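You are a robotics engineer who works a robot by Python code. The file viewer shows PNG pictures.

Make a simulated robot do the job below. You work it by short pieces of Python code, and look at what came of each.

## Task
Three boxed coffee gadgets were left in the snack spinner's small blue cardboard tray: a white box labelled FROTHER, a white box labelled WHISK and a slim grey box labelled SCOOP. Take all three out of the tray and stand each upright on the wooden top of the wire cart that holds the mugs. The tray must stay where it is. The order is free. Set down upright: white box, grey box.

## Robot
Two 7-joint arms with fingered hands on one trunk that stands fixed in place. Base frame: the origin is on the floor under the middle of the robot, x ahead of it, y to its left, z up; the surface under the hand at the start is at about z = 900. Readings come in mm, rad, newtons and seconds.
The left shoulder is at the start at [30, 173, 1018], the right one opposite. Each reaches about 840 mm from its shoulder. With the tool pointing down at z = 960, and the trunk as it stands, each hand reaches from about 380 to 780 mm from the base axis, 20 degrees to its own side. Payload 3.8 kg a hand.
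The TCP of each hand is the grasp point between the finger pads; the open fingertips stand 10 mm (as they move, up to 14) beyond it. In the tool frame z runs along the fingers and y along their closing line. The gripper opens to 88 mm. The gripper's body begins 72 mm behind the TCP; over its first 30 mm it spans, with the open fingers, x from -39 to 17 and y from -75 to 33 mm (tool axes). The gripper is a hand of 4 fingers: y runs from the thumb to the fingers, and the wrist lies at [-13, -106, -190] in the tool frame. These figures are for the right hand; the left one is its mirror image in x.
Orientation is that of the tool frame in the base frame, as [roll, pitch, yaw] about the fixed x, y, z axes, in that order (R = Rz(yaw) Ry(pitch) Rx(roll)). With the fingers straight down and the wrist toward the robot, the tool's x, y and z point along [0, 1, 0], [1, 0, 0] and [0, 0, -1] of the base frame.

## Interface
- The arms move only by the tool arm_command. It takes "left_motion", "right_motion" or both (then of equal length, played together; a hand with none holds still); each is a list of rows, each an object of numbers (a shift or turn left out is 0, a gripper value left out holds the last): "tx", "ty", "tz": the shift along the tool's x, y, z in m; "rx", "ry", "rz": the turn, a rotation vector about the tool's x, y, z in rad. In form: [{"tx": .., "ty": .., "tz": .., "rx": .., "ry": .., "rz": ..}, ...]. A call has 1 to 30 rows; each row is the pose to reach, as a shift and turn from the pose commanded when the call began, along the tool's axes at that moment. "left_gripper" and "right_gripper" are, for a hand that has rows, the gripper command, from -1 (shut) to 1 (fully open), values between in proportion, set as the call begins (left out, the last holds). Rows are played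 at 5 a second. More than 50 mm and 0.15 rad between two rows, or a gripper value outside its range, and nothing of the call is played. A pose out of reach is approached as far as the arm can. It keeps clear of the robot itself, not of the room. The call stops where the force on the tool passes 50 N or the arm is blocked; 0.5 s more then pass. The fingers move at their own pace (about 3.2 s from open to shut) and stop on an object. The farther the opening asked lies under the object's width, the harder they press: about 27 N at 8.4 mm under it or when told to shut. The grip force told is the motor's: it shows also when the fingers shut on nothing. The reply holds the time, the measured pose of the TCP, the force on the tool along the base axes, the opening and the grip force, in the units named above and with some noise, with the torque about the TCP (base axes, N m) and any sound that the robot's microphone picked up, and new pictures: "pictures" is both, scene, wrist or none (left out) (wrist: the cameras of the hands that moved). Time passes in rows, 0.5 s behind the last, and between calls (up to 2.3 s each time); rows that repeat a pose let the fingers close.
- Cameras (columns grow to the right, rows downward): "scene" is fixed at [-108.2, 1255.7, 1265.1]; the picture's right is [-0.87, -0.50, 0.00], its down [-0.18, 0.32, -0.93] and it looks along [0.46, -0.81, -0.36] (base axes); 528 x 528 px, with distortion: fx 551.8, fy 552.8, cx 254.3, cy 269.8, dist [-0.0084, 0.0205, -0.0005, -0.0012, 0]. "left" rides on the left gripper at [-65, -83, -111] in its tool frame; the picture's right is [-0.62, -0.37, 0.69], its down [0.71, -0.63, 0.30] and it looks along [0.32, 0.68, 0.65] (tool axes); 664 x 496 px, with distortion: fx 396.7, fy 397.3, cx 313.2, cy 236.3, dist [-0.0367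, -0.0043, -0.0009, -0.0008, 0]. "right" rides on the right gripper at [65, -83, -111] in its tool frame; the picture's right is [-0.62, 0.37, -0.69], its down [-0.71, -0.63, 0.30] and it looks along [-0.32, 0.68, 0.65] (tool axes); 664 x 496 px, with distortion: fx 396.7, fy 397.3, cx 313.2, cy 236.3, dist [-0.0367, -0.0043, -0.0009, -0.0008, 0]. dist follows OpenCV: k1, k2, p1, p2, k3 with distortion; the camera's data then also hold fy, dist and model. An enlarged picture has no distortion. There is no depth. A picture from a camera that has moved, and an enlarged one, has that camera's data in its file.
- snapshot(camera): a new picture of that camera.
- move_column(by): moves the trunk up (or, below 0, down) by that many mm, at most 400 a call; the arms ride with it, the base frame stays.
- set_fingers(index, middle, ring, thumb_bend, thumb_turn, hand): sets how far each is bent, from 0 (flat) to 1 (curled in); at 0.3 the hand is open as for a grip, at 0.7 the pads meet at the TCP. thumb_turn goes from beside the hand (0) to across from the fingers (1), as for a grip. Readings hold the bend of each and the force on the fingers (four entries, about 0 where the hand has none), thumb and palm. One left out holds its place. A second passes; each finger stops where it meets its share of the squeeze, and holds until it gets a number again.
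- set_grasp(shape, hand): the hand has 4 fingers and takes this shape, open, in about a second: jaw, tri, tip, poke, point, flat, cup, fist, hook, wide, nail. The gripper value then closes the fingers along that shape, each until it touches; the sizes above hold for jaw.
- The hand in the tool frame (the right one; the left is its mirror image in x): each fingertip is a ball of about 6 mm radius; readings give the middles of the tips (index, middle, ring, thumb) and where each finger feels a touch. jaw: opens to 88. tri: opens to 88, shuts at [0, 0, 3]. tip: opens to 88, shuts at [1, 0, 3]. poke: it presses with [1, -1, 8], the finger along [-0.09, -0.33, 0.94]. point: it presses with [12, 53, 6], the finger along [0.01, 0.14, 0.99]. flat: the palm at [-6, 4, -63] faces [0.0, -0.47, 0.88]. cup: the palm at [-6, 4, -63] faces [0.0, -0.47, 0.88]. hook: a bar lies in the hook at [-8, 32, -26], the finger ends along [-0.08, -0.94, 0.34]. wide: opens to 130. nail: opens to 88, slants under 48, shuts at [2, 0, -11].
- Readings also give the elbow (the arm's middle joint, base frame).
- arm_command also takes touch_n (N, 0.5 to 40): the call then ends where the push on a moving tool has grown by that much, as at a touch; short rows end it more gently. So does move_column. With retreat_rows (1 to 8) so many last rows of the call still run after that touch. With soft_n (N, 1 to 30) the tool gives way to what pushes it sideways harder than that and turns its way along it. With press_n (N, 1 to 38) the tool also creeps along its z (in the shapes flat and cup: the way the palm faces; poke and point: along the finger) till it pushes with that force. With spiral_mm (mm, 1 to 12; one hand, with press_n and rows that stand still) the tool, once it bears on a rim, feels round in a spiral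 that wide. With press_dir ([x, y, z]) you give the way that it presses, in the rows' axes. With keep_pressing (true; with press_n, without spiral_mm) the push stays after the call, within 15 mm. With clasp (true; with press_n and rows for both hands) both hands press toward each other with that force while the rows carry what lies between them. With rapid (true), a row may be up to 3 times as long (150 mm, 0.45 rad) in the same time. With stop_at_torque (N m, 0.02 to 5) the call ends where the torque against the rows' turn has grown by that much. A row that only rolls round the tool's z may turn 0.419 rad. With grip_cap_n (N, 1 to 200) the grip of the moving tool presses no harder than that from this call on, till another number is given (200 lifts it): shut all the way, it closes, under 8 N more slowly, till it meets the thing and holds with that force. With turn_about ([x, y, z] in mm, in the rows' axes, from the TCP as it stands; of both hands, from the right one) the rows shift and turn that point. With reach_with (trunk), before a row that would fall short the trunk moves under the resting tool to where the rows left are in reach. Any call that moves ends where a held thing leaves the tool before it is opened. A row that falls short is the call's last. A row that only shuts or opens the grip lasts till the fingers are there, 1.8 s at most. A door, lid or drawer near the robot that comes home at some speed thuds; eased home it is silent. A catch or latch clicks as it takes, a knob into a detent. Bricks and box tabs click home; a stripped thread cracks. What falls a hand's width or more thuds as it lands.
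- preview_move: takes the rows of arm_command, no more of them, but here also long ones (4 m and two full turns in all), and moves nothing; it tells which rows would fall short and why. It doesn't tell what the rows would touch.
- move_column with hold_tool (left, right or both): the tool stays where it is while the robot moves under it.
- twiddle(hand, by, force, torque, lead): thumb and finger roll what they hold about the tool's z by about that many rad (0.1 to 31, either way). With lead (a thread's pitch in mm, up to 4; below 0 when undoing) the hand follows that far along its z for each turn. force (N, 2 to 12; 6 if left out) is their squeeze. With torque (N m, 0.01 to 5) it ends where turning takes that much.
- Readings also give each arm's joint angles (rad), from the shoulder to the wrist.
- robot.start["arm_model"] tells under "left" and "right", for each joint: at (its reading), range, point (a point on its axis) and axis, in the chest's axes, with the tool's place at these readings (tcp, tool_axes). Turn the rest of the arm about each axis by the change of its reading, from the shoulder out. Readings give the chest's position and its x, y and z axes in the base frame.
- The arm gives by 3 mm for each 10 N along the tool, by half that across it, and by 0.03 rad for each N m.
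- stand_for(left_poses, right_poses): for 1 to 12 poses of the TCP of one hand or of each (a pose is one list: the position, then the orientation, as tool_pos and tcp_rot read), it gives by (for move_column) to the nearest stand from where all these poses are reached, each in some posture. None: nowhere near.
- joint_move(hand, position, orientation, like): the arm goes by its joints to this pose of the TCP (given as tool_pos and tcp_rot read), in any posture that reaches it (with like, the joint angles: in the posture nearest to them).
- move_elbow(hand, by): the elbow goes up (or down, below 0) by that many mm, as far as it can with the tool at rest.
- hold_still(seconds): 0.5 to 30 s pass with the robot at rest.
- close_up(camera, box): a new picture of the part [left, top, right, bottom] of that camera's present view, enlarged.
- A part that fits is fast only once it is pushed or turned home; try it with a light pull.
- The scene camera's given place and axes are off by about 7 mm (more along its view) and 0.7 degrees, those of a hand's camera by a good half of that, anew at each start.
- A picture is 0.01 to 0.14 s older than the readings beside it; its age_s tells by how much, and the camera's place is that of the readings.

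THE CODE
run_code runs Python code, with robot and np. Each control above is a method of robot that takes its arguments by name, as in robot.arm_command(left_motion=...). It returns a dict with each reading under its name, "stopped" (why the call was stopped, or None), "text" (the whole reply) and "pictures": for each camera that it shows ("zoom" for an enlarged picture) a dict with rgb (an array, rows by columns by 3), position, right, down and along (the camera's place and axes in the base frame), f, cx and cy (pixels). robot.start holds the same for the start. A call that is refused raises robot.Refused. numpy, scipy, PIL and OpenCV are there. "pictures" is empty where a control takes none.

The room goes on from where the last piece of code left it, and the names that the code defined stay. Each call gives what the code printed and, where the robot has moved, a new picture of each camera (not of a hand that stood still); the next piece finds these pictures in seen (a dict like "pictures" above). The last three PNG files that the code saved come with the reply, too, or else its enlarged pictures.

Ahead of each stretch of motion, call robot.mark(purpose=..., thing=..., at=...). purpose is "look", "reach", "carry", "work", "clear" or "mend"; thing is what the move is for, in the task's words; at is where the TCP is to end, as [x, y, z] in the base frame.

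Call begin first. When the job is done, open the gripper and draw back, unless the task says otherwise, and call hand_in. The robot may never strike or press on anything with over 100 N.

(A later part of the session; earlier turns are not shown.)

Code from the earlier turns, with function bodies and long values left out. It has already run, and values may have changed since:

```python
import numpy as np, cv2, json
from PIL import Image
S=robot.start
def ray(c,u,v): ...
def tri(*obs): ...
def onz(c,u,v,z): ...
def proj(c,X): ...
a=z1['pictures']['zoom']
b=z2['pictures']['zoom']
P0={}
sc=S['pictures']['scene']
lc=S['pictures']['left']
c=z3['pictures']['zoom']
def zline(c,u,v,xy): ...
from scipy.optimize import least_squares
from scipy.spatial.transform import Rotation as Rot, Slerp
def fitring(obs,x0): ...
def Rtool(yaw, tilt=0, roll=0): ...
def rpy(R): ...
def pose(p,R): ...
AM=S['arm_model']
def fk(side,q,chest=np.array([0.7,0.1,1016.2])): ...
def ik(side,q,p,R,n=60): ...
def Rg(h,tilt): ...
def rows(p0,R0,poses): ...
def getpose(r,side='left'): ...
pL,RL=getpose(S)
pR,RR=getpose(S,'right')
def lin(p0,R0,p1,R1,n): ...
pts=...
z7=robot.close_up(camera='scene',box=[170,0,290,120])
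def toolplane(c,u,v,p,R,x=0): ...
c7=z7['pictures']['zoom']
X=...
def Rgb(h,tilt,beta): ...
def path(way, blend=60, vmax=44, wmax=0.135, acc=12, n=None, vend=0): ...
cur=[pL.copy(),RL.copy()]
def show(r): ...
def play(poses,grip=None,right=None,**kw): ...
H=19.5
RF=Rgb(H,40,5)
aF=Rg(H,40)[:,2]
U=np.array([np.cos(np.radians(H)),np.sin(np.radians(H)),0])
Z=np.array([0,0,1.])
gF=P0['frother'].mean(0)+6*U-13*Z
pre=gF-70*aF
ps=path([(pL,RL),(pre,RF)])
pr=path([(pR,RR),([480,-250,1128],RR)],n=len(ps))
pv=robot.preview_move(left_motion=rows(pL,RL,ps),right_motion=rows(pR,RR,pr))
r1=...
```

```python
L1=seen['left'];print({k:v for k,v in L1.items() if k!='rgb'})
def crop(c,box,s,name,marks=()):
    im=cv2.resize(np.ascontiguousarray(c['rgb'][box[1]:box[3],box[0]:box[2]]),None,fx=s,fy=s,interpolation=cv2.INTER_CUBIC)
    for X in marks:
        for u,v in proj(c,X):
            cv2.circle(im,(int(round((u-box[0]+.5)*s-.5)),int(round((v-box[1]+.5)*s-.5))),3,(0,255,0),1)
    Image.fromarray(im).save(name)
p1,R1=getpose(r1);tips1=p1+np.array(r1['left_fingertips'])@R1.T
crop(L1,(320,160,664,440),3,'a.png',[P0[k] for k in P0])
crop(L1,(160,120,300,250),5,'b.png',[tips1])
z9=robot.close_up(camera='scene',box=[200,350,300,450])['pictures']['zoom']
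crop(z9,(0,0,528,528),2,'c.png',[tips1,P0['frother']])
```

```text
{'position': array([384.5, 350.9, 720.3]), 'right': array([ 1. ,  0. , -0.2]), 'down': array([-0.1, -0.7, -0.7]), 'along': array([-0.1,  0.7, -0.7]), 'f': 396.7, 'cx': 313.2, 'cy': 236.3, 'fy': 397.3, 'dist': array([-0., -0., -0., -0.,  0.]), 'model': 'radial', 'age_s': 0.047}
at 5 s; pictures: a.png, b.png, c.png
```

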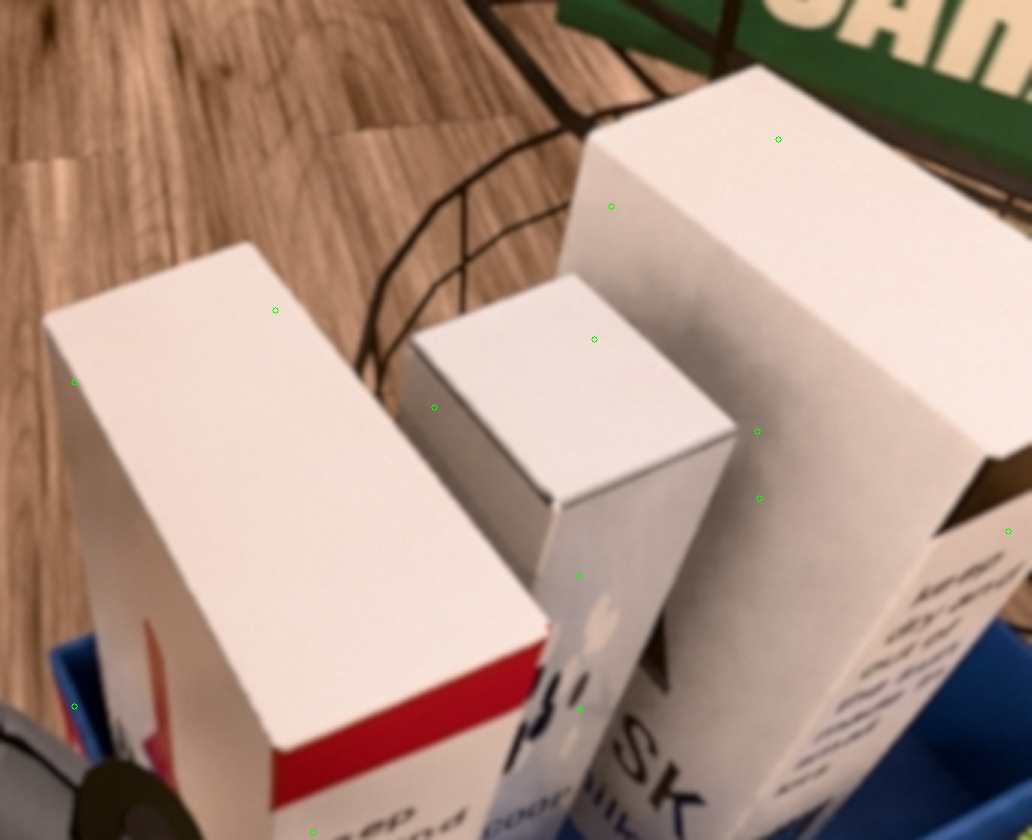

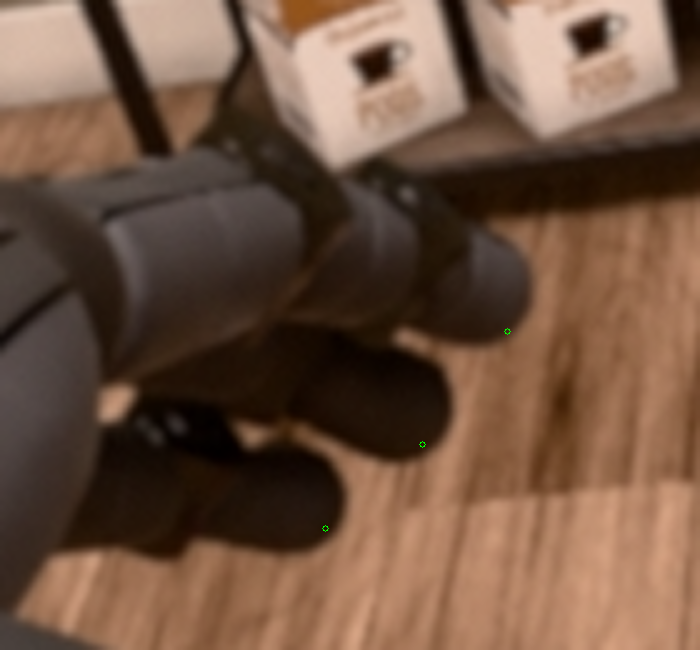

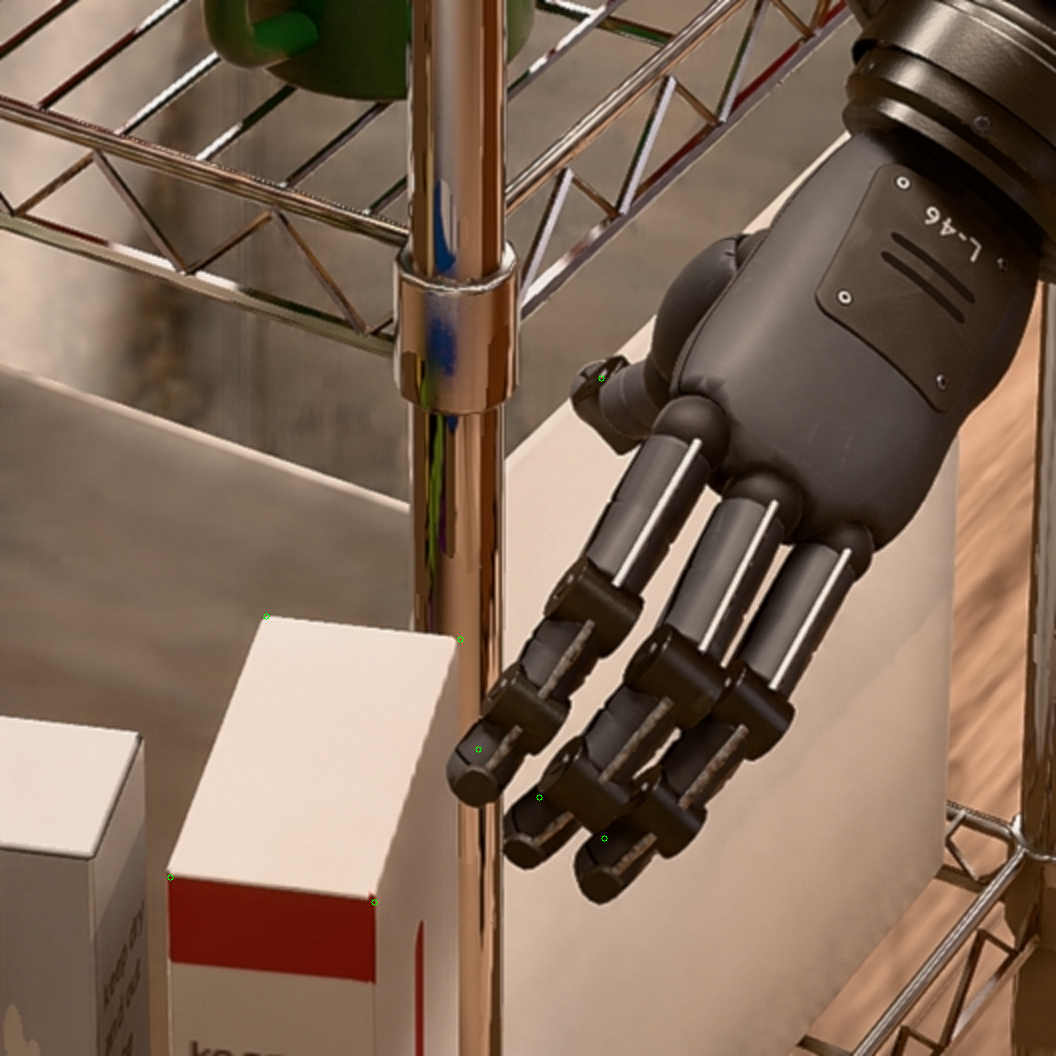

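```python
def uncrop(uv,box,s): return ((uv[0]+.5)/s-.5+box[0],(uv[1]+.5)/s-.5+box[1])
def fix(c,m):
    # m: shift (camera axes, mm) and turn (camera axes, rad)
    B=np.stack([c['right'],c['down'],c['along']],1);B2=B@Rot.from_rotvec(m[3:]).as_matrix()
    d=dict(c);d['position']=np.array(c['position'])+B@m[:3];d['right'],d['down'],d['along']=B2.T
    return d
def corners(bx):
    cx,cy,z,yaw,t,w=bx;u=np.array([np.cos(yaw),np.sin(yaw),0]);n=np.array([-u[1],u[0],0]);c0=np.array([cx,cy,z])
    return np.array([c0+u*t/2-n*w/2,c0-u*t/2-n*w/2,c0-u*t/2+n*w/2,c0+u*t/2+n*w/2])
names=['whisk','scoop','frother','tray']
OB=[]
for k in names:
    for i,(p,q) in enumerate(pts[k]):
        sg=1.2 if k!='tray' else 3
        OB.append((a,'s',k,i,p,sg));OB.append((b,'l',k,i,q,sg))
for k,i,uv in [('frother',0,(552,627)),('frother',1,(279,750)),('frother',2,(42,318)),('frother',3,(248,239)),
               ('scoop',0,(739,428)),('scoop',1,(556,505)),('scoop',2,(409,337)),('scoop',3,(573,271)),
               ('whisk',1,(992,459)),('whisk',2,(589,132)),('whisk',3,(759,63)),('tray',2,(50,650))]:
    OB.append((L1,'l',k,i,uncrop(uv,(320,160),3),0.8 if k!='tray' else 2))
tips0=pL+np.array(S['left_fingertips'])@RL.T
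KN=[(L1,'l',tips1[i],uncrop(uv,(160,120),5),1.5) for i,uv in enumerate([(477,288),(398,405),(293,498)])]
KN+=[(lc,'l',tips0[i],uncrop(uv,(0,0),2),2) for i,uv in enumerate([(582,428),(550,476),(503,510),(795,868)])]
KN+=[(z9,'s',tips1[i],uncrop(uv,(0,0),2),3) for i,uv in enumerate([(476,770),(533,830),(604,868),(600,388)])]
KN+=[(c7,'s',tips0[i],uv,3) for i,uv in enumerate([(143,358),(118,364),(95,356),(360,368)])]
def resid(x):
    ml,ms=x[:6],x[6:12];out=[ml[:3]/4,ml[3:]/0.007,ms[:3]/np.array([7,7,12]),ms[3:]/0.012]
    cache={}
    def F(c,t):
        if id(c) not in cache: cache[id(c)]=fix(c,ml if t=='l' else ms)
        return cache[id(c)]
    for c_,t,k,i,uv,sg in OB:
        j=names.index(k);out.append((proj(F(c_,t),corners(x[12+6*j:18+6*j])[i])[0]-uv)/sg)
    for c_,t,X,uv,sg in KN: out.append((proj(F(c_,t),X)[0]-uv)/sg)
    return np.concatenate(out)
x0=np.r_[np.zeros(12),509,491,558,.34,40,82,460,478,543,.34,34,39,405,458,558,.34,40,83,484,485,405,.34,225,122]
sol=least_squares(resid,x0,x_scale='jac');X=sol.x
np.set_printoptions(precision=3,suppress=True)
print(X[:6],X[6:12]);print(X[12:].reshape(4,6));print(np.round(sol.fun,1))
print('sd',np.sqrt(np.diag(np.linalg.inv(sol.jac.T@sol.jac)))[12:].reshape(4,6))
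ML,MS=X[:6],X[6:12];BX={k:X[12+6*j:18+6*j] for j,k in enumerate(names)}
np.set_printoptions(precision=1,suppress=True)
print('tray bottom',zline(fix(a,MS),426,517,corners(BX['tray'])[2][:2]),zline(fix(a,MS),45,463,corners(BX['tray'])[3][:2]))
```

```text
Traceback (most recent call last):
  File "code9", line 14, in <module>
    for i,(p,q) in enumerate(pts[k]):
                             ~~~^^^
IndexError: only integers, slices (`:`), ellipsis (`...`), numpy.newaxis (`None`) and integer or boolean arrays are valid indices
at 5 s; pictures: none, as the robot has not moved
```

```python
PX={'whisk':[((192,53),(259,71)),((261,60),(333,110)),((221,150),(260,240)),((150,142),(190,198))],
'scoop':[((274,112),(345,169)),((334,119),(414,207)),((316,163),(379,272)),((255,155),(310,232))],
'frother':[((377,77),(478,191)),((446,85),(576,241)),((416,178),(483,390)),((343,169),(393,333))],
'tray':[((112,234),(243,36)),((467,279),(655,241)),((427,436),(533,428)),((37,380),(155,187))]}
OB=[]
for k in names:
    for i,(p,q) in enumerate(PX[k]):
        sg=1.2 if k!='tray' else 3
        OB.append((a,'s',k,i,p,sg));OB.append((b,'l',k,i,q,sg))
for k,i,uv in [('frother',0,(552,627)),('frother',1,(279,750)),('frother',2,(42,318)),('frother',3,(248,239)),
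               ('scoop',0,(739,428)),('scoop',1,(556,505)),('scoop',2,(409,337)),('scoop',3,(573,271)),
               ('whisk',1,(992,459)),('whisk',2,(589,132)),('whisk',3,(759,63)),('tray',2,(50,650))]:
    OB.append((L1,'l',k,i,uncrop(uv,(320,160),3),0.8 if k!='tray' else 2))
tips0=pL+np.array(S['left_fingertips'])@RL.T
KN=[(L1,'l',tips1[i],uncrop(uv,(160,120),5),1.5) for i,uv in enumerate([(477,288),(398,405),(293,498)])]
KN+=[(lc,'l',tips0[i],uncrop(uv,(0,0),2),2) for i,uv in enumerate([(582,428),(550,476),(503,510),(795,868)])]
KN+=[(z9,'s',tips1[i],uncrop(uv,(0,0),2),3) for i,uv in enumerate([(476,770),(533,830),(604,868),(600,388)])]
KN+=[(c7,'s',tips0[i],uv,3) for i,uv in enumerate([(143,358),(118,364),(95,356),(360,368)])]
def resid(x):
    ml,ms=x[:6],x[6:12];out=[ml[:3]/4,ml[3:]/0.007,ms[:3]/np.array([7,7,12]),ms[3:]/0.012]
    cache={}
    def F(c,t):
        if id(c) not in cache: cache[id(c)]=fix(c,ml if t=='l' else ms)
        return cache[id(c)]
    for c_,t,k,i,uv,sg in OB:
        j=names.index(k);out.append((proj(F(c_,t),corners(x[12+6*j:18+6*j])[i])[0]-uv)/sg)
    for c_,t,X,uv,sg in KN: out.append((proj(F(c_,t),X)[0]-uv)/sg)
    return np.concatenate(out)
x0=np.r_[np.zeros(12),509,491,558,.34,40,82,460,478,543,.34,34,39,405,458,558,.34,40,83,484,485,405,.34,225,122]
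sol=least_squares(resid,x0,x_scale='jac');X=sol.x
np.set_printoptions(precision=3,suppress=True)
print(X[:6],X[6:12]);print(X[12:].reshape(4,6));print(np.round(sol.fun,1))
print('sd',np.sqrt(np.diag(np.linalg.inv(sol.jac.T@sol.jac)))[12:].reshape(4,6))
ML,MS=X[:6],X[6:12];BX={k:X[12+6*j:18+6*j] for j,k in enumerate(names)}
np.set_printoptions(precision=1,suppress=True)
print('tray bottom',zline(fix(a,MS),426,517,corners(BX['tray'])[2][:2]),zline(fix(a,MS),45,463,corners(BX['tray'])[3][:2]))
```

```text
[ 1.549  2.569  5.152 -0.006 -0.     0.002] [-4.906 -5.649  9.905 -0.003  0.003 -0.006]
[[503.314 495.572 567.185   0.36   39.383  81.172]
 [454.536 482.257 552.447   0.353  33.699  38.666]
 [401.635 462.566 566.991   0.347  39.161  81.688]
 [476.998 490.381 416.793   0.338 220.654 121.998]]
[ 0.4  0.6  1.3 -0.9 -0.   0.3 -0.7 -0.8  0.8 -0.3  0.3 -0.5  1.2  0.2
  0.   0.5 -0.2  0.1  1.2 -0.7  0.1 -0.2 -0.   1.  -0.4 -0.1 -1.3  0.1
 -0.1  0.1  0.3 -0.  -0.8 -0.3  1.5 -0.2  0.2 -0.3 -0.9 -0.2  0.3  0.6
 -0.6 -0.4 -0.1  0.1  0.1 -0.2 -0.3 -0.2 -0.9 -0.2 -0.   0.1  1.3 -0.2
 -0.3  0.4  0.2 -0.   0.4 -0.1  0.1 -0.5  1.   0.6 -1.3 -0.3  0.1 -0.2
 -0.4  0.6  0.2 -0.4 -0.7  0.5  0.3  0.6 -0.6 -0.4  0.1 -1.3  0.   0.6
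 -0.3 -0.9  0.   0.3 -0.  -0.  -0.1  0.5  0.8 -1.6 -0.7  0.5  0.5  1.8
 -0.4  1.1  0.8 -0.5 -0.2 -0.5  0.6 -1.2  0.6  1.5  0.2  0.6  0.5  0.9
 -1.8  0.9 -0.1  0.6  0.6 -1.2 -0.4 -0.7 -0.4  1.2 -0.5  0.5  0.   0.2
  0.6 -0.4 -0.  -0.6]
sd [[0.407 0.588 0.57  0.005 0.36  0.393]
 [0.365 0.5   0.571 0.007 0.303 0.34 ]
 [0.331 0.431 0.531 0.004 0.269 0.375]
 [0.801 0.913 1.433 0.006 1.174 1.37 ]]
tray bottom [353.5 511.9 359.4] [561.  584.6 356.3]
at 5 s; pictures: none, as the robot has not moved
```

```python
def axes(bx):
    y=bx[3];return np.array([np.cos(y),np.sin(y),0]),np.array([-np.sin(y),np.cos(y),0])
U,N=axes(BX['frother'])
RF=Rg(np.degrees(BX['frother'][3]),40)
gF=BX['frother'][:3]+6*U-11*Z-2*N
robot.mark(purpose='reach',thing='white box labelled FROTHER',at=[float(v) for v in gF])
ps=path([tuple(cur),(gF,RF)],acc=9)
r2=play(ps,grip=0.68);show(r2)
if not r2['stopped'] and max(r2['left_finger forces'])<0.6:
    r3=play([(gF,RF)]*3,grip=-1,grip_cap_n=15,pictures='both');show(r3)
    zz=robot.close_up(camera='scene',box=[125,368,285,528])
```

```text
stopped None
time_s: 6.9
left_tool_pos: [407.5, 464.3, 557.0]
left_tcp_rot: [3.134, 0.695, -2.798]
left_ft_force: [0.8, 0.4, 0.1]
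left_ft_torque: [-0.01, 0.0, 0.0]
left_finger_gap: 110.0
left_gripper_force: 0.0
left_shape: wide
left_bend: [0.25, 0.24, 0.22, 0.0, 1.0]
left_finger forces: [0.1, 0.1, 0.0, 0.0, 0.0, 0.0]
left_fingertips: [[-5.9, 58.7, -3.0], [9.0, 58.6, -3.2], [23.5, 61.6, -5.7], [-0.1, -59.7, -4.3]]
left_joint angles: [1.084, 1.421, 0.435, 1.723, 0.374, -1.372, 0.391]
left_elbow: [195.8, 440.5, 934.8]
left joints allow a turn about the tool's z of: [5.76, -4.189]
trunk travel left (down, up): [-25.0, 565.0]
chest position: [0.7, 0.1, 1015.8]
stopped None
time_s: 9.2
left_tool_pos: [407.5, 462.8, 558.4]
left_tcp_rot: [-3.135, 0.695, -2.788]
left_ft_force: [-0.6, 0.0, 2.4]
left_mean force: [-0.43, 0.32, 1.28]
left_ft_torque: [-0.12, -0.01, -0.01]
left_finger_gap: 75.1
left_gripper_force: 14.8
left_shape: wide
left_bend: [0.33, 0.38, 0.39, 0.37, 0.96]
left_finger forces: [11.0, 5.1, 3.2, 0.0, 19.4, 0.0]
left_fingertips: [[-3.9, 45.7, 4.5], [9.0, 40.8, 2.6], [22.9, 40.7, -0.3], [-1.0, -49.4, 1.1]]
left_touch: [[-5.5, 36.9, -10.9], [9.6, 36.7, 2.3], [22.6, 36.9, 0.0], [0.3, -43.8, -15.3]]
left_joint angles: [1.089, 1.415, 0.436, 1.73, 0.37, -1.363, 0.394]
left_elbow: [194.0, 443.4, 937.8]
left joints allow a turn about the tool's z of: [5.76, -4.189]
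trunk travel left (down, up): [-25.0, 565.0]
chest position: [0.6, -0.1, 1015.8]
at 9 s; pictures: scene, left, 029_zoom.png
```

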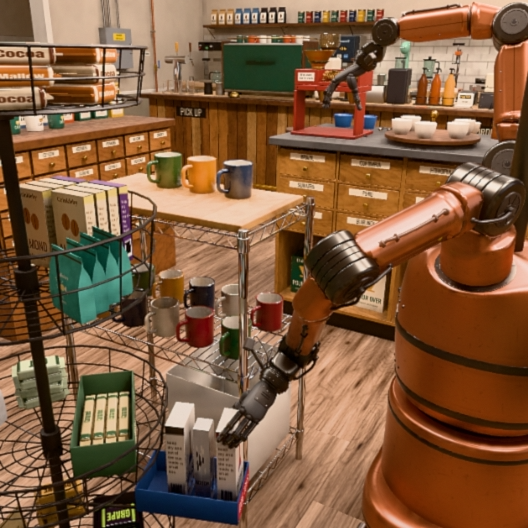

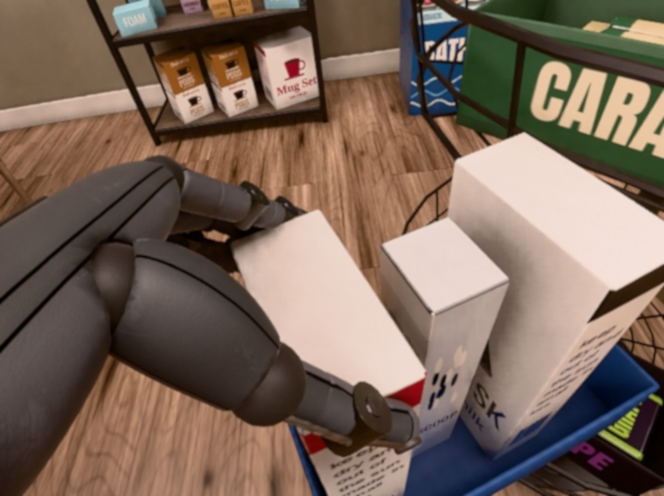

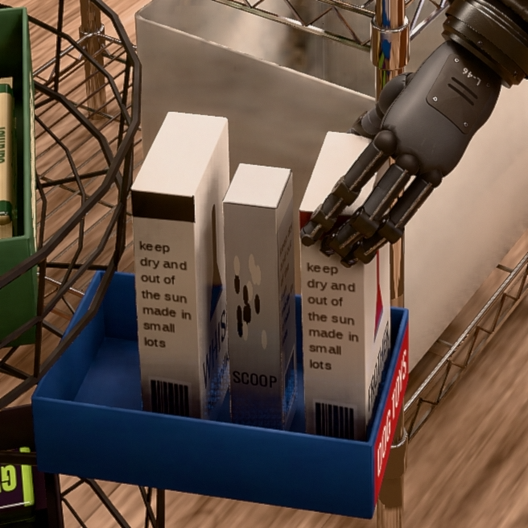

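```python
L3=seen['left'];p3,R3=getpose(r3)
PLF=np.array([725.,135,900+207-9])
robot.mark(purpose='carry',thing='white box labelled FROTHER',at=[float(v) for v in PLF])
ps=path([tuple(cur),(gF+130*Z,RF)],acc=8)
r4=play(ps,pictures='both');show(r4)
L4=r4['pictures']['left'];p4,R4=getpose(r4)
def box8(bx,h): 
    C=corners(bx);return np.vstack([C,C-h*Z])
BT=(box8(BX['frother'],207)-p3)@R3
zz=robot.close_up(camera='scene',box=[115,328,315,528])['pictures']['zoom']
crop(fix(zz,MS),(0,0,528,528),2,'a.png',[p4+BT@R4.T,corners(BX['tray']),corners(BX['scoop']),corners(BX['whisk'])])
crop(fix(L3,ML),(200,100,664,496),2,'b.png',[p3+BT@R3.T,corners(BX['scoop']),corners(BX['whisk'])])
crop(fix(L4,ML),(200,100,664,496),2,'c.png',[p4+BT@R4.T,corners(BX['scoop']),corners(BX['whisk'])])
```

```text
stopped None
time_s: 11.1
left_tool_pos: [407.0, 461.9, 686.9]
left_tcp_rot: [3.141, 0.696, -2.791]
left_ft_force: [0.2, -0.6, -1.7]
left_ft_torque: [-0.01, -0.01, 0.01]
left_finger_gap: 75.2
left_gripper_force: 15.0
left_shape: wide
left_bend: [0.33, 0.38, 0.38, 0.37, 0.98]
left_finger forces: [10.2, 5.4, 4.1, 0.0, 20.9, 0.0]
left_fingertips: [[-5.0, 45.0, 3.6], [10.3, 41.3, 3.7], [22.9, 40.7, -0.3], [-0.3, -48.4, 1.3]]
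left_touch: [[-4.8, 37.0, -9.4], [9.3, 37.2, 3.7], [23.5, 38.4, 0.4], [-0.2, -44.1, -11.9]]
left_joint angles: [1.121, 1.082, 0.586, 2.077, 0.555, -1.44, 0.333]
left_elbow: [175.3, 461.8, 1047.1]
left joints allow a turn about the tool's z of: [6.283, -5.934]
trunk travel left (down, up): [-25.0, 565.0]
chest position: [0.8, 0.1, 1016.0]
at 11 s; pictures: scene, left, a.png, b.png, c.png
```

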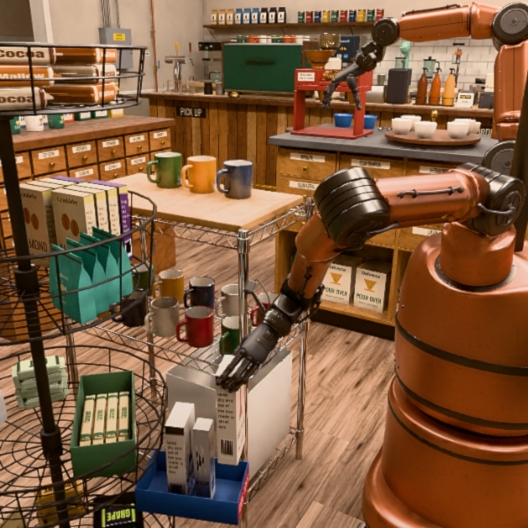

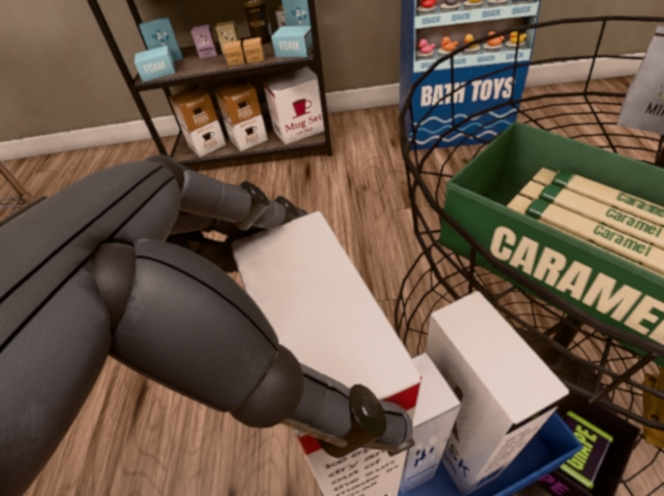

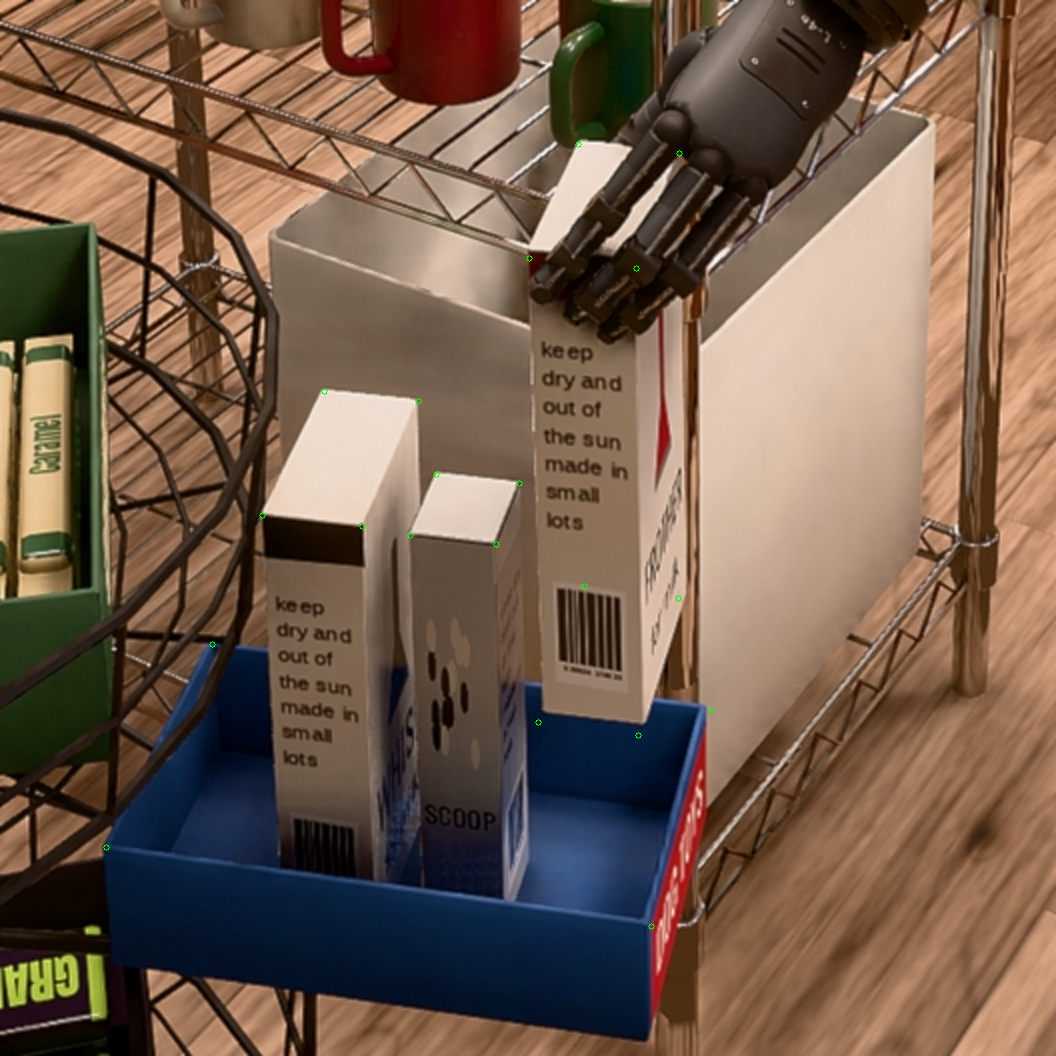

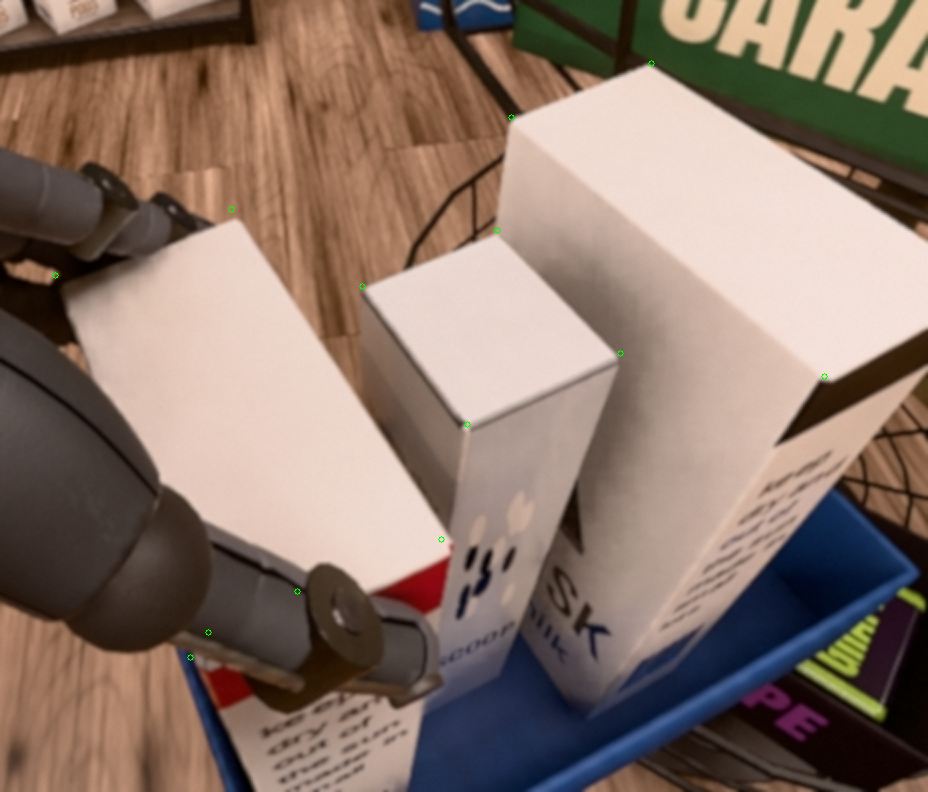

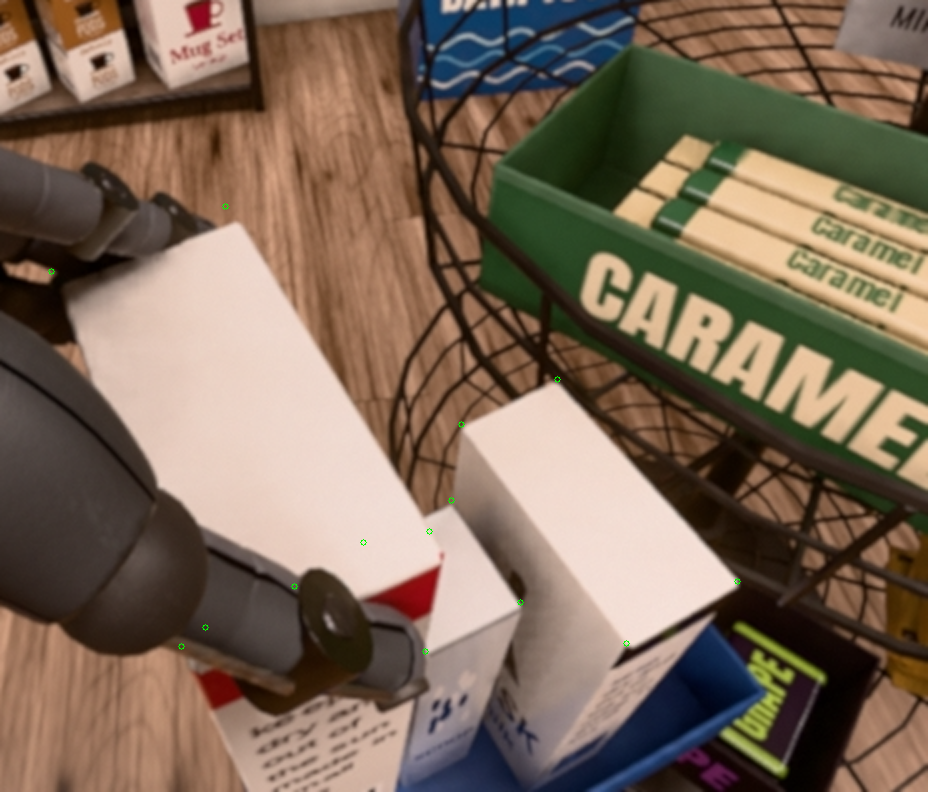

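```python
RP=Rg(0,40);PLF=np.array([725.,135,1096])
ps=path([tuple(cur),([435,435,1140],Rg(12,40),170),([725,135,1140],RP,25),([725,135,1114],RP)],acc=10)
pv=robot.preview_move(left_motion=rows(*cur,ps));print(len(ps),pv['text'])
if 'short' not in pv['text']:
    r5=play(ps,pictures='both');show(r5)
    p5,R5=getpose(r5)
    zz=robot.close_up(camera='scene',box=[110,60,290,240])['pictures']['zoom']
    crop(fix(zz,MS),(0,0,528,528),2,'a.png',[p5+BT@R5.T])
```

```text
24 left hand would fall short: row 22, 23 (row 22: the arm is stretched; short by 13.0 mm and 0.0 rad; the last pose is in reach with the trunk moved by 50.0 mm; with reach_with the robot looks for a place from which the rows are in reach)
left fingertips at the last pose, as now bent (base frame): [[732.0, 180.0, 1115.0], [720.0, 176.0, 1105.0], [708.0, 176.0, 1100.0], [726.0, 87.0, 1114.0]]
at 11 s; pictures: scene
```

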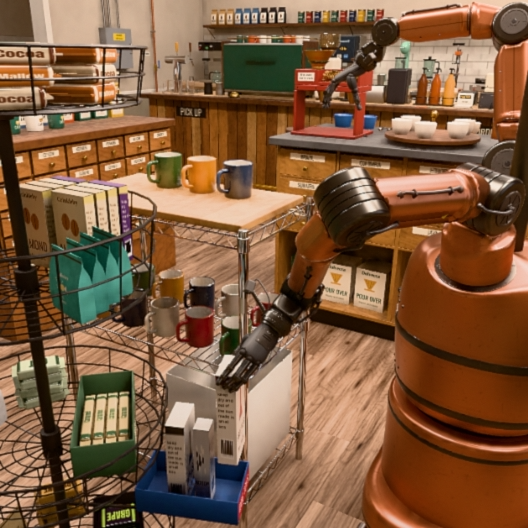

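```python
for uv in [(340,280),(470,212),(90,162)]: print(uv,onz(fix(c,MS),*uv,900))
for uv in [(425,0),(664,110)]: print(uv,onz(fix(lc,ML),*uv,900))
RP=Rg(-20,40);PLF=np.array([730.,135,1096])
ps=path([tuple(cur),([435,435,1135],Rg(8,40),170),([730,135,1135],RP,25),([730,135,1114],RP)],acc=10)
pv=robot.preview_move(left_motion=rows(*cur,ps));print(len(ps),pv['text'])
if 'short' not in pv['text']:
    robot.mark(purpose='carry',thing='white box labelled FROTHER',at=[float(v) for v in PLF])
    r5=play(ps,pictures='both');show(r5)
    p5,R5=getpose(r5)
    zz=robot.close_up(camera='scene',box=[110,60,290,240])['pictures']['zoom']
    crop(fix(zz,MS),(0,0,528,528),2,'a.png',[p5+BT@R5.T])
```

```text
(340, 280) [505.8 228.6 900. ]
(470, 212) [512.6 -99.1 900. ]
(90, 162) [1113.3  -82.6  900. ]
(425, 0) [931.2 211.5 900. ]
(664, 110) [522.2 218.9 900. ]
23 every row is in reach
left fingertips at the last pose, as now bent (base frame): [[752.0, 175.0, 1115.0], [740.0, 175.0, 1105.0], [728.0, 179.0, 1100.0], [715.0, 89.0, 1114.0]]
stopped None
time_s: 16.8
left_tool_pos: [731.7, 133.8, 1115.4]
left_tcp_rot: [3.14, 0.697, 2.791]
left_ft_force: [-0.2, -0.2, -2.6]
left_ft_torque: [0.02, -0.03, 0.0]
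left_finger_gap: 75.2
left_gripper_force: 15.0
left_shape: wide
left_bend: [0.33, 0.39, 0.39, 0.37, 0.97]
left_finger forces: [12.2, 4.5, 2.7, 0.0, 20.6, 0.1]
left_fingertips: [[-5.0, 45.0, 3.6], [9.0, 40.0, 4.1], [22.3, 40.9, 1.1], [-1.1, -48.8, -0.2]]
left_touch: [[-5.4, 35.6, -9.4], [9.0, 37.2, 3.4], [22.8, 37.1, 0.6], [-1.1, -43.8, -12.2]]
left_joint angles: [0.03, 0.997, 0.948, 0.819, 1.292, -1.337, -1.096]
left_elbow: [315.0, 208.3, 1174.1]
left joints allow a turn about the tool's z of: [1.396, -0.175]
trunk travel left (down, up): [-25.0, 565.0]
chest position: [0.9, -0.0, 1016.0]
at 17 s; pictures: scene, left, a.png
```

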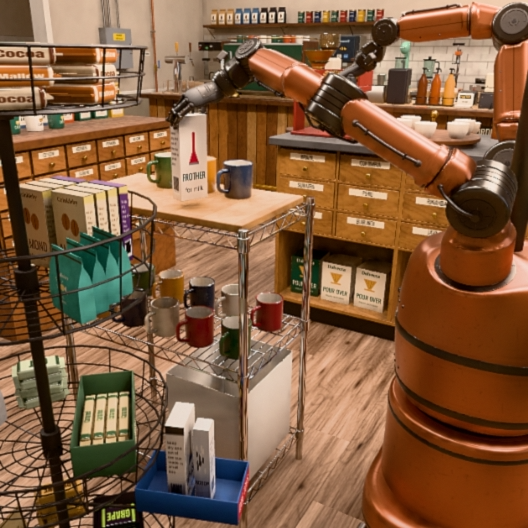

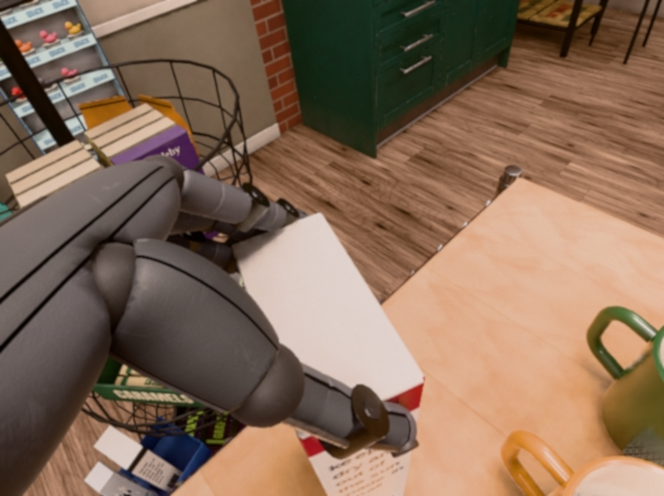

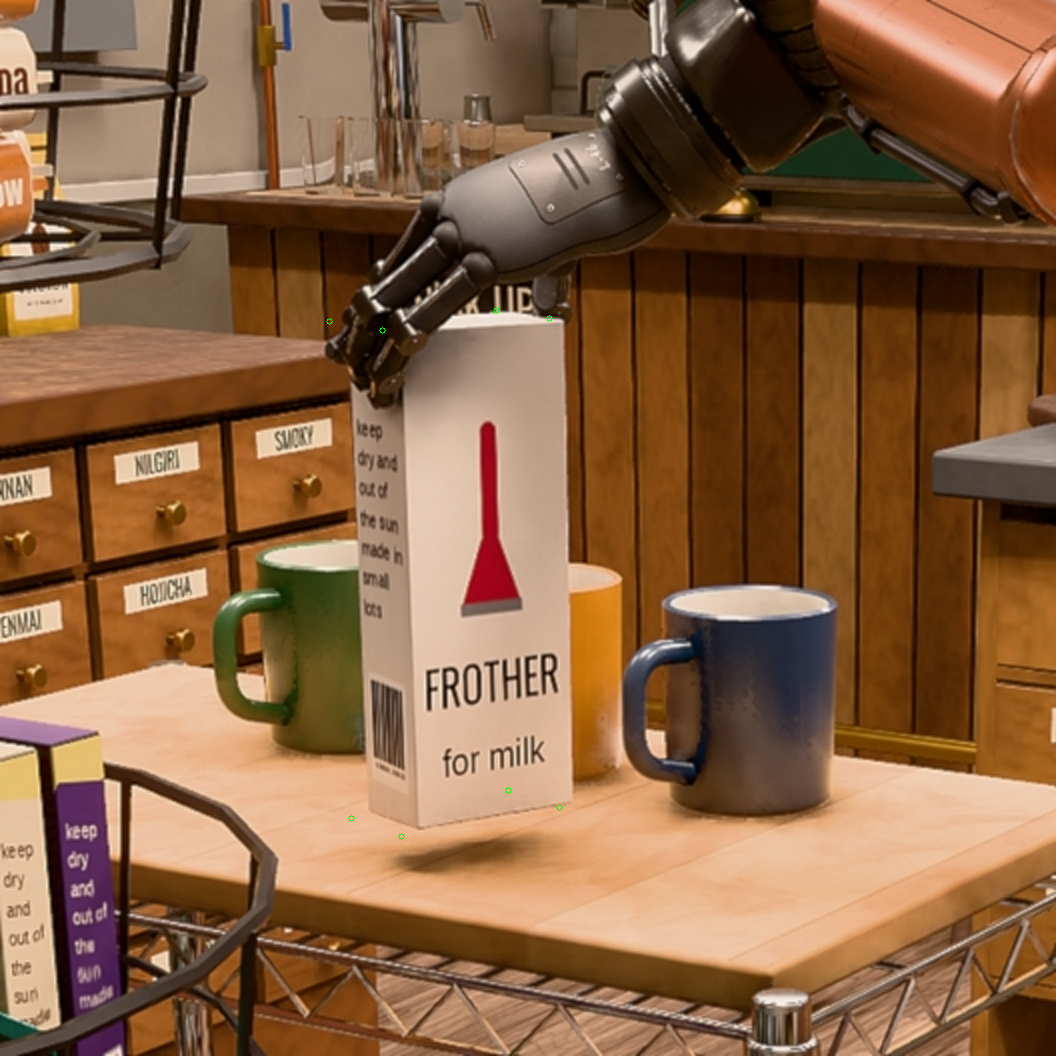

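```python
ps=[(np.array([730.,135,z]),RP) for z in (1109,1104,1100,1097,1094.5,1092,1090,1088,1086,1084)]
r6=play(ps,touch_n=3,pictures='both');show(r6)
zz=robot.close_up(camera='scene',box=[140,90,260,220])
```

```text
stopped stopped in row 7 (left hand): the force on the tool changed by as much as was asked; the commanded pose now lies on the row's line, as far along as the tool got
time_s: 18.7
left_tool_pos: [729.2, 135.3, 1099.1]
left_tcp_rot: [3.129, 0.704, 2.786]
left_ft_force: [-0.1, 1.0, 5.3]
left_ft_torque: [0.14, -0.04, -0.02]
left_finger_gap: 75.3
left_gripper_force: 14.7
left_shape: wide
left_bend: [0.35, 0.39, 0.39, 0.37, 0.98]
left_finger forces: [8.6, 4.5, 2.7, 0.0, 13.9, 0.0]
left_fingertips: [[-5.9, 41.9, 5.4], [9.0, 40.0, 4.1], [23.1, 39.8, 1.2], [0.6, -49.0, 1.7]]
left_touch: [[-5.4, 35.9, -0.9], [9.0, 36.0, 4.3], [23.6, 36.1, 0.9], [-1.1, -44.9, -5.2]]
left_joint angles: [0.068, 0.988, 0.941, 0.901, 1.281, -1.319, -1.033]
left_elbow: [313.3, 218.6, 1170.3]
left joints allow a turn about the tool's z of: [1.571, -0.175]
trunk travel left (down, up): [-24.0, 566.0]
chest position: [0.3, -0.0, 1016.1]
stopped in row 7 (left hand): the force on the tool changed by as much as was asked; the commanded pose now lies on the row's line, as far along as the tool got
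at 19 s; pictures: scene, left, 041_zoom.png
```

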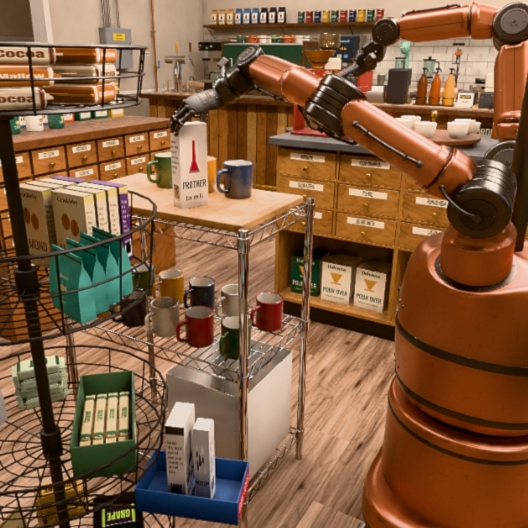

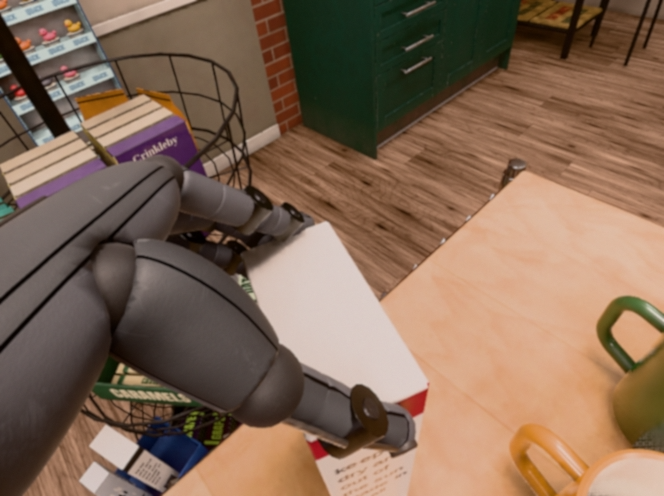

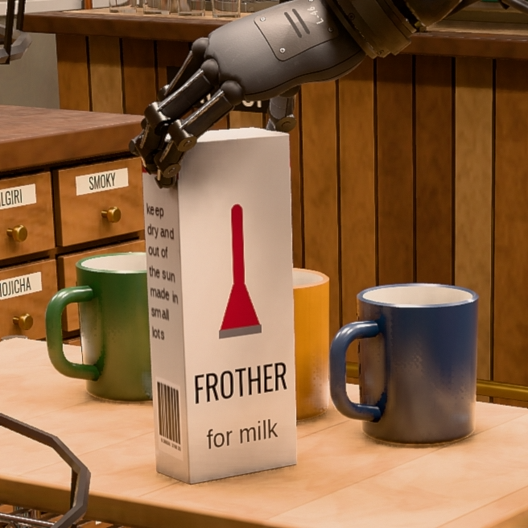

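```python
cur[0],cur[1]=np.array([730.,135,r6['left_tool_pos'][2]]),RP
back=cur[0]-70*RP[:,2]
robot.mark(purpose='clear',thing='white box labelled FROTHER',at=[float(v) for v in back])
ps=[tuple(cur)]*3+path([tuple(cur),(back,RP)],acc=10)
r=play(ps[:2],grip=0.72);print(r['left_finger_gap'],r['left_finger forces'],r['left_tool_pos'],r['time_s'],r['stopped'])
if r['left_finger_gap']>100:
    r7=play(ps[3:],pictures='both');show(r7);print(cur[0],rpy(cur[1]).round(3).tolist())
    zz=robot.close_up(camera='scene',box=[140,90,260,220])
```

```text
110.9 [0.0, 0.1, 0.0, 0.0, 0.0, 0.0] [729.6, 135.3, 1098.6] 20.7 None
stopped None
time_s: 22.2
left_tool_pos: [688.7, 150.4, 1150.0]
left_tcp_rot: [3.141, 0.697, 2.794]
left_ft_force: [-0.3, -0.1, 0.1]
left_ft_torque: [0.0, -0.01, -0.02]
left_finger_gap: 110.9
left_gripper_force: 0.1
left_shape: wide
left_bend: [0.21, 0.23, 0.21, 0.0, 1.0]
left_finger forces: [0.1, 0.0, 0.0, 0.1, 0.0, 0.0]
left_fingertips: [[-4.4, 61.5, -5.5], [8.4, 61.7, -4.5], [22.6, 61.9, -7.3], [0.3, -62.7, -6.4]]
left_joint angles: [0.133, 0.829, 0.991, 1.047, 1.367, -1.391, -1.038]
left_elbow: [281.8, 246.8, 1206.6]
left joints allow a turn about the tool's z of: [1.396, -0.349]
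trunk travel left (down, up): [-24.0, 566.0]
chest position: [0.8, -0.1, 1016.0]
[ 687.7  150.4 1152.7] [3.142, 0.698, 2.793]
at 22 s; pictures: scene, left, 045_zoom.png
```

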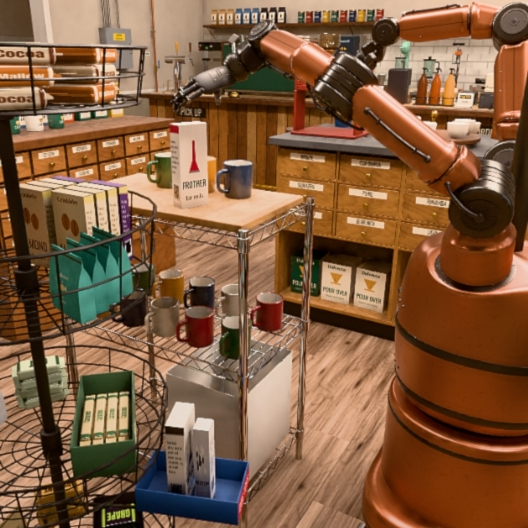

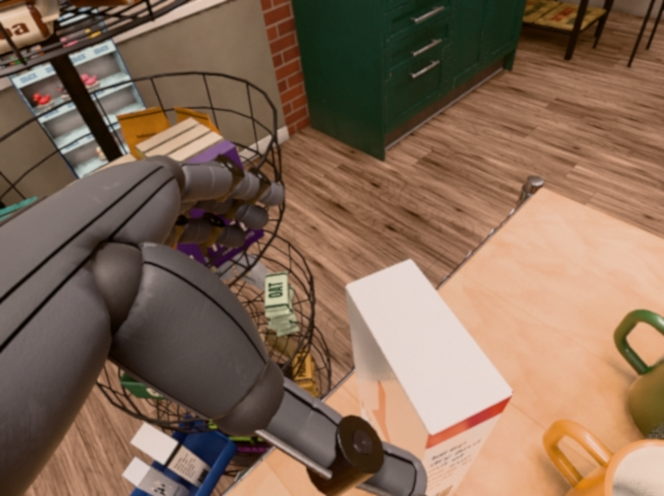

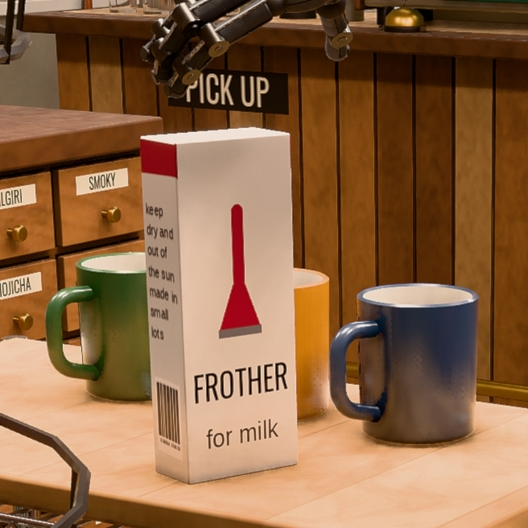

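```python
U,N=axes(BX['scoop']);RS=Rg(np.degrees(BX['scoop'][3]),45)
gS=BX['scoop'][:3]+1*U-15*Z
ps=path([tuple(cur),([420,435,1090],Rg(10,43),200),(gS-65*RS[:,2],RS,45),(gS,RS)],acc=8)
pv=robot.preview_move(left_motion=rows(*cur,ps));print(len(ps),pv['text'])
if 'short' not in pv['text']:
    robot.mark(purpose='reach',thing='grey box labelled SCOOP',at=[float(v) for v in gS])
    r8=play(ps,grip=0.05,pictures='both');show(r8)
    zz=robot.close_up(camera='scene',box=[125,368,285,528])['pictures']['zoom']
    crop(fix(r8['pictures']['left'],ML),(200,100,664,496),2,'b.png',[corners(BX['scoop']),corners(BX['whisk'])])
    crop(fix(zz,MS),(0,0,528,528),2,'a.png',[corners(BX['scoop']),corners(BX['whisk'])])
```

```text
26 every row is in reach
left fingertips at the last pose, as now bent (base frame): [[434.0, 541.0, 542.0], [426.0, 537.0, 531.0], [414.0, 533.0, 523.0], [473.0, 423.0, 539.0]]
stopped None
time_s: 27.8
left_tool_pos: [453.7, 482.8, 534.5]
left_tcp_rot: [-3.139, 0.781, -2.789]
left_ft_force: [-1.4, 0.0, -0.1]
left_ft_torque: [0.0, -0.02, -0.02]
left_finger_gap: 70.0
left_gripper_force: 0.0
left_shape: wide
left_bend: [0.39, 0.39, 0.39, 0.39, 0.99]
left_finger forces: [0.0, 0.1, 0.0, 0.0, 0.0, 0.1]
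left_fingertips: [[-4.4, 40.0, 3.8], [7.9, 40.4, 4.4], [22.0, 41.4, 0.2], [-0.1, -41.0, 3.2]]
left_joint angles: [1.019, 1.52, 0.426, 1.463, 0.339, -1.258, 0.415]
left_elbow: [211.0, 418.9, 908.9]
left joints allow a turn about the tool's z of: [5.76, -4.014]
trunk travel left (down, up): [-24.0, 566.0]
chest position: [0.7, 0.1, 1015.7]
at 28 s; pictures: scene, left, b.png, a.png
```

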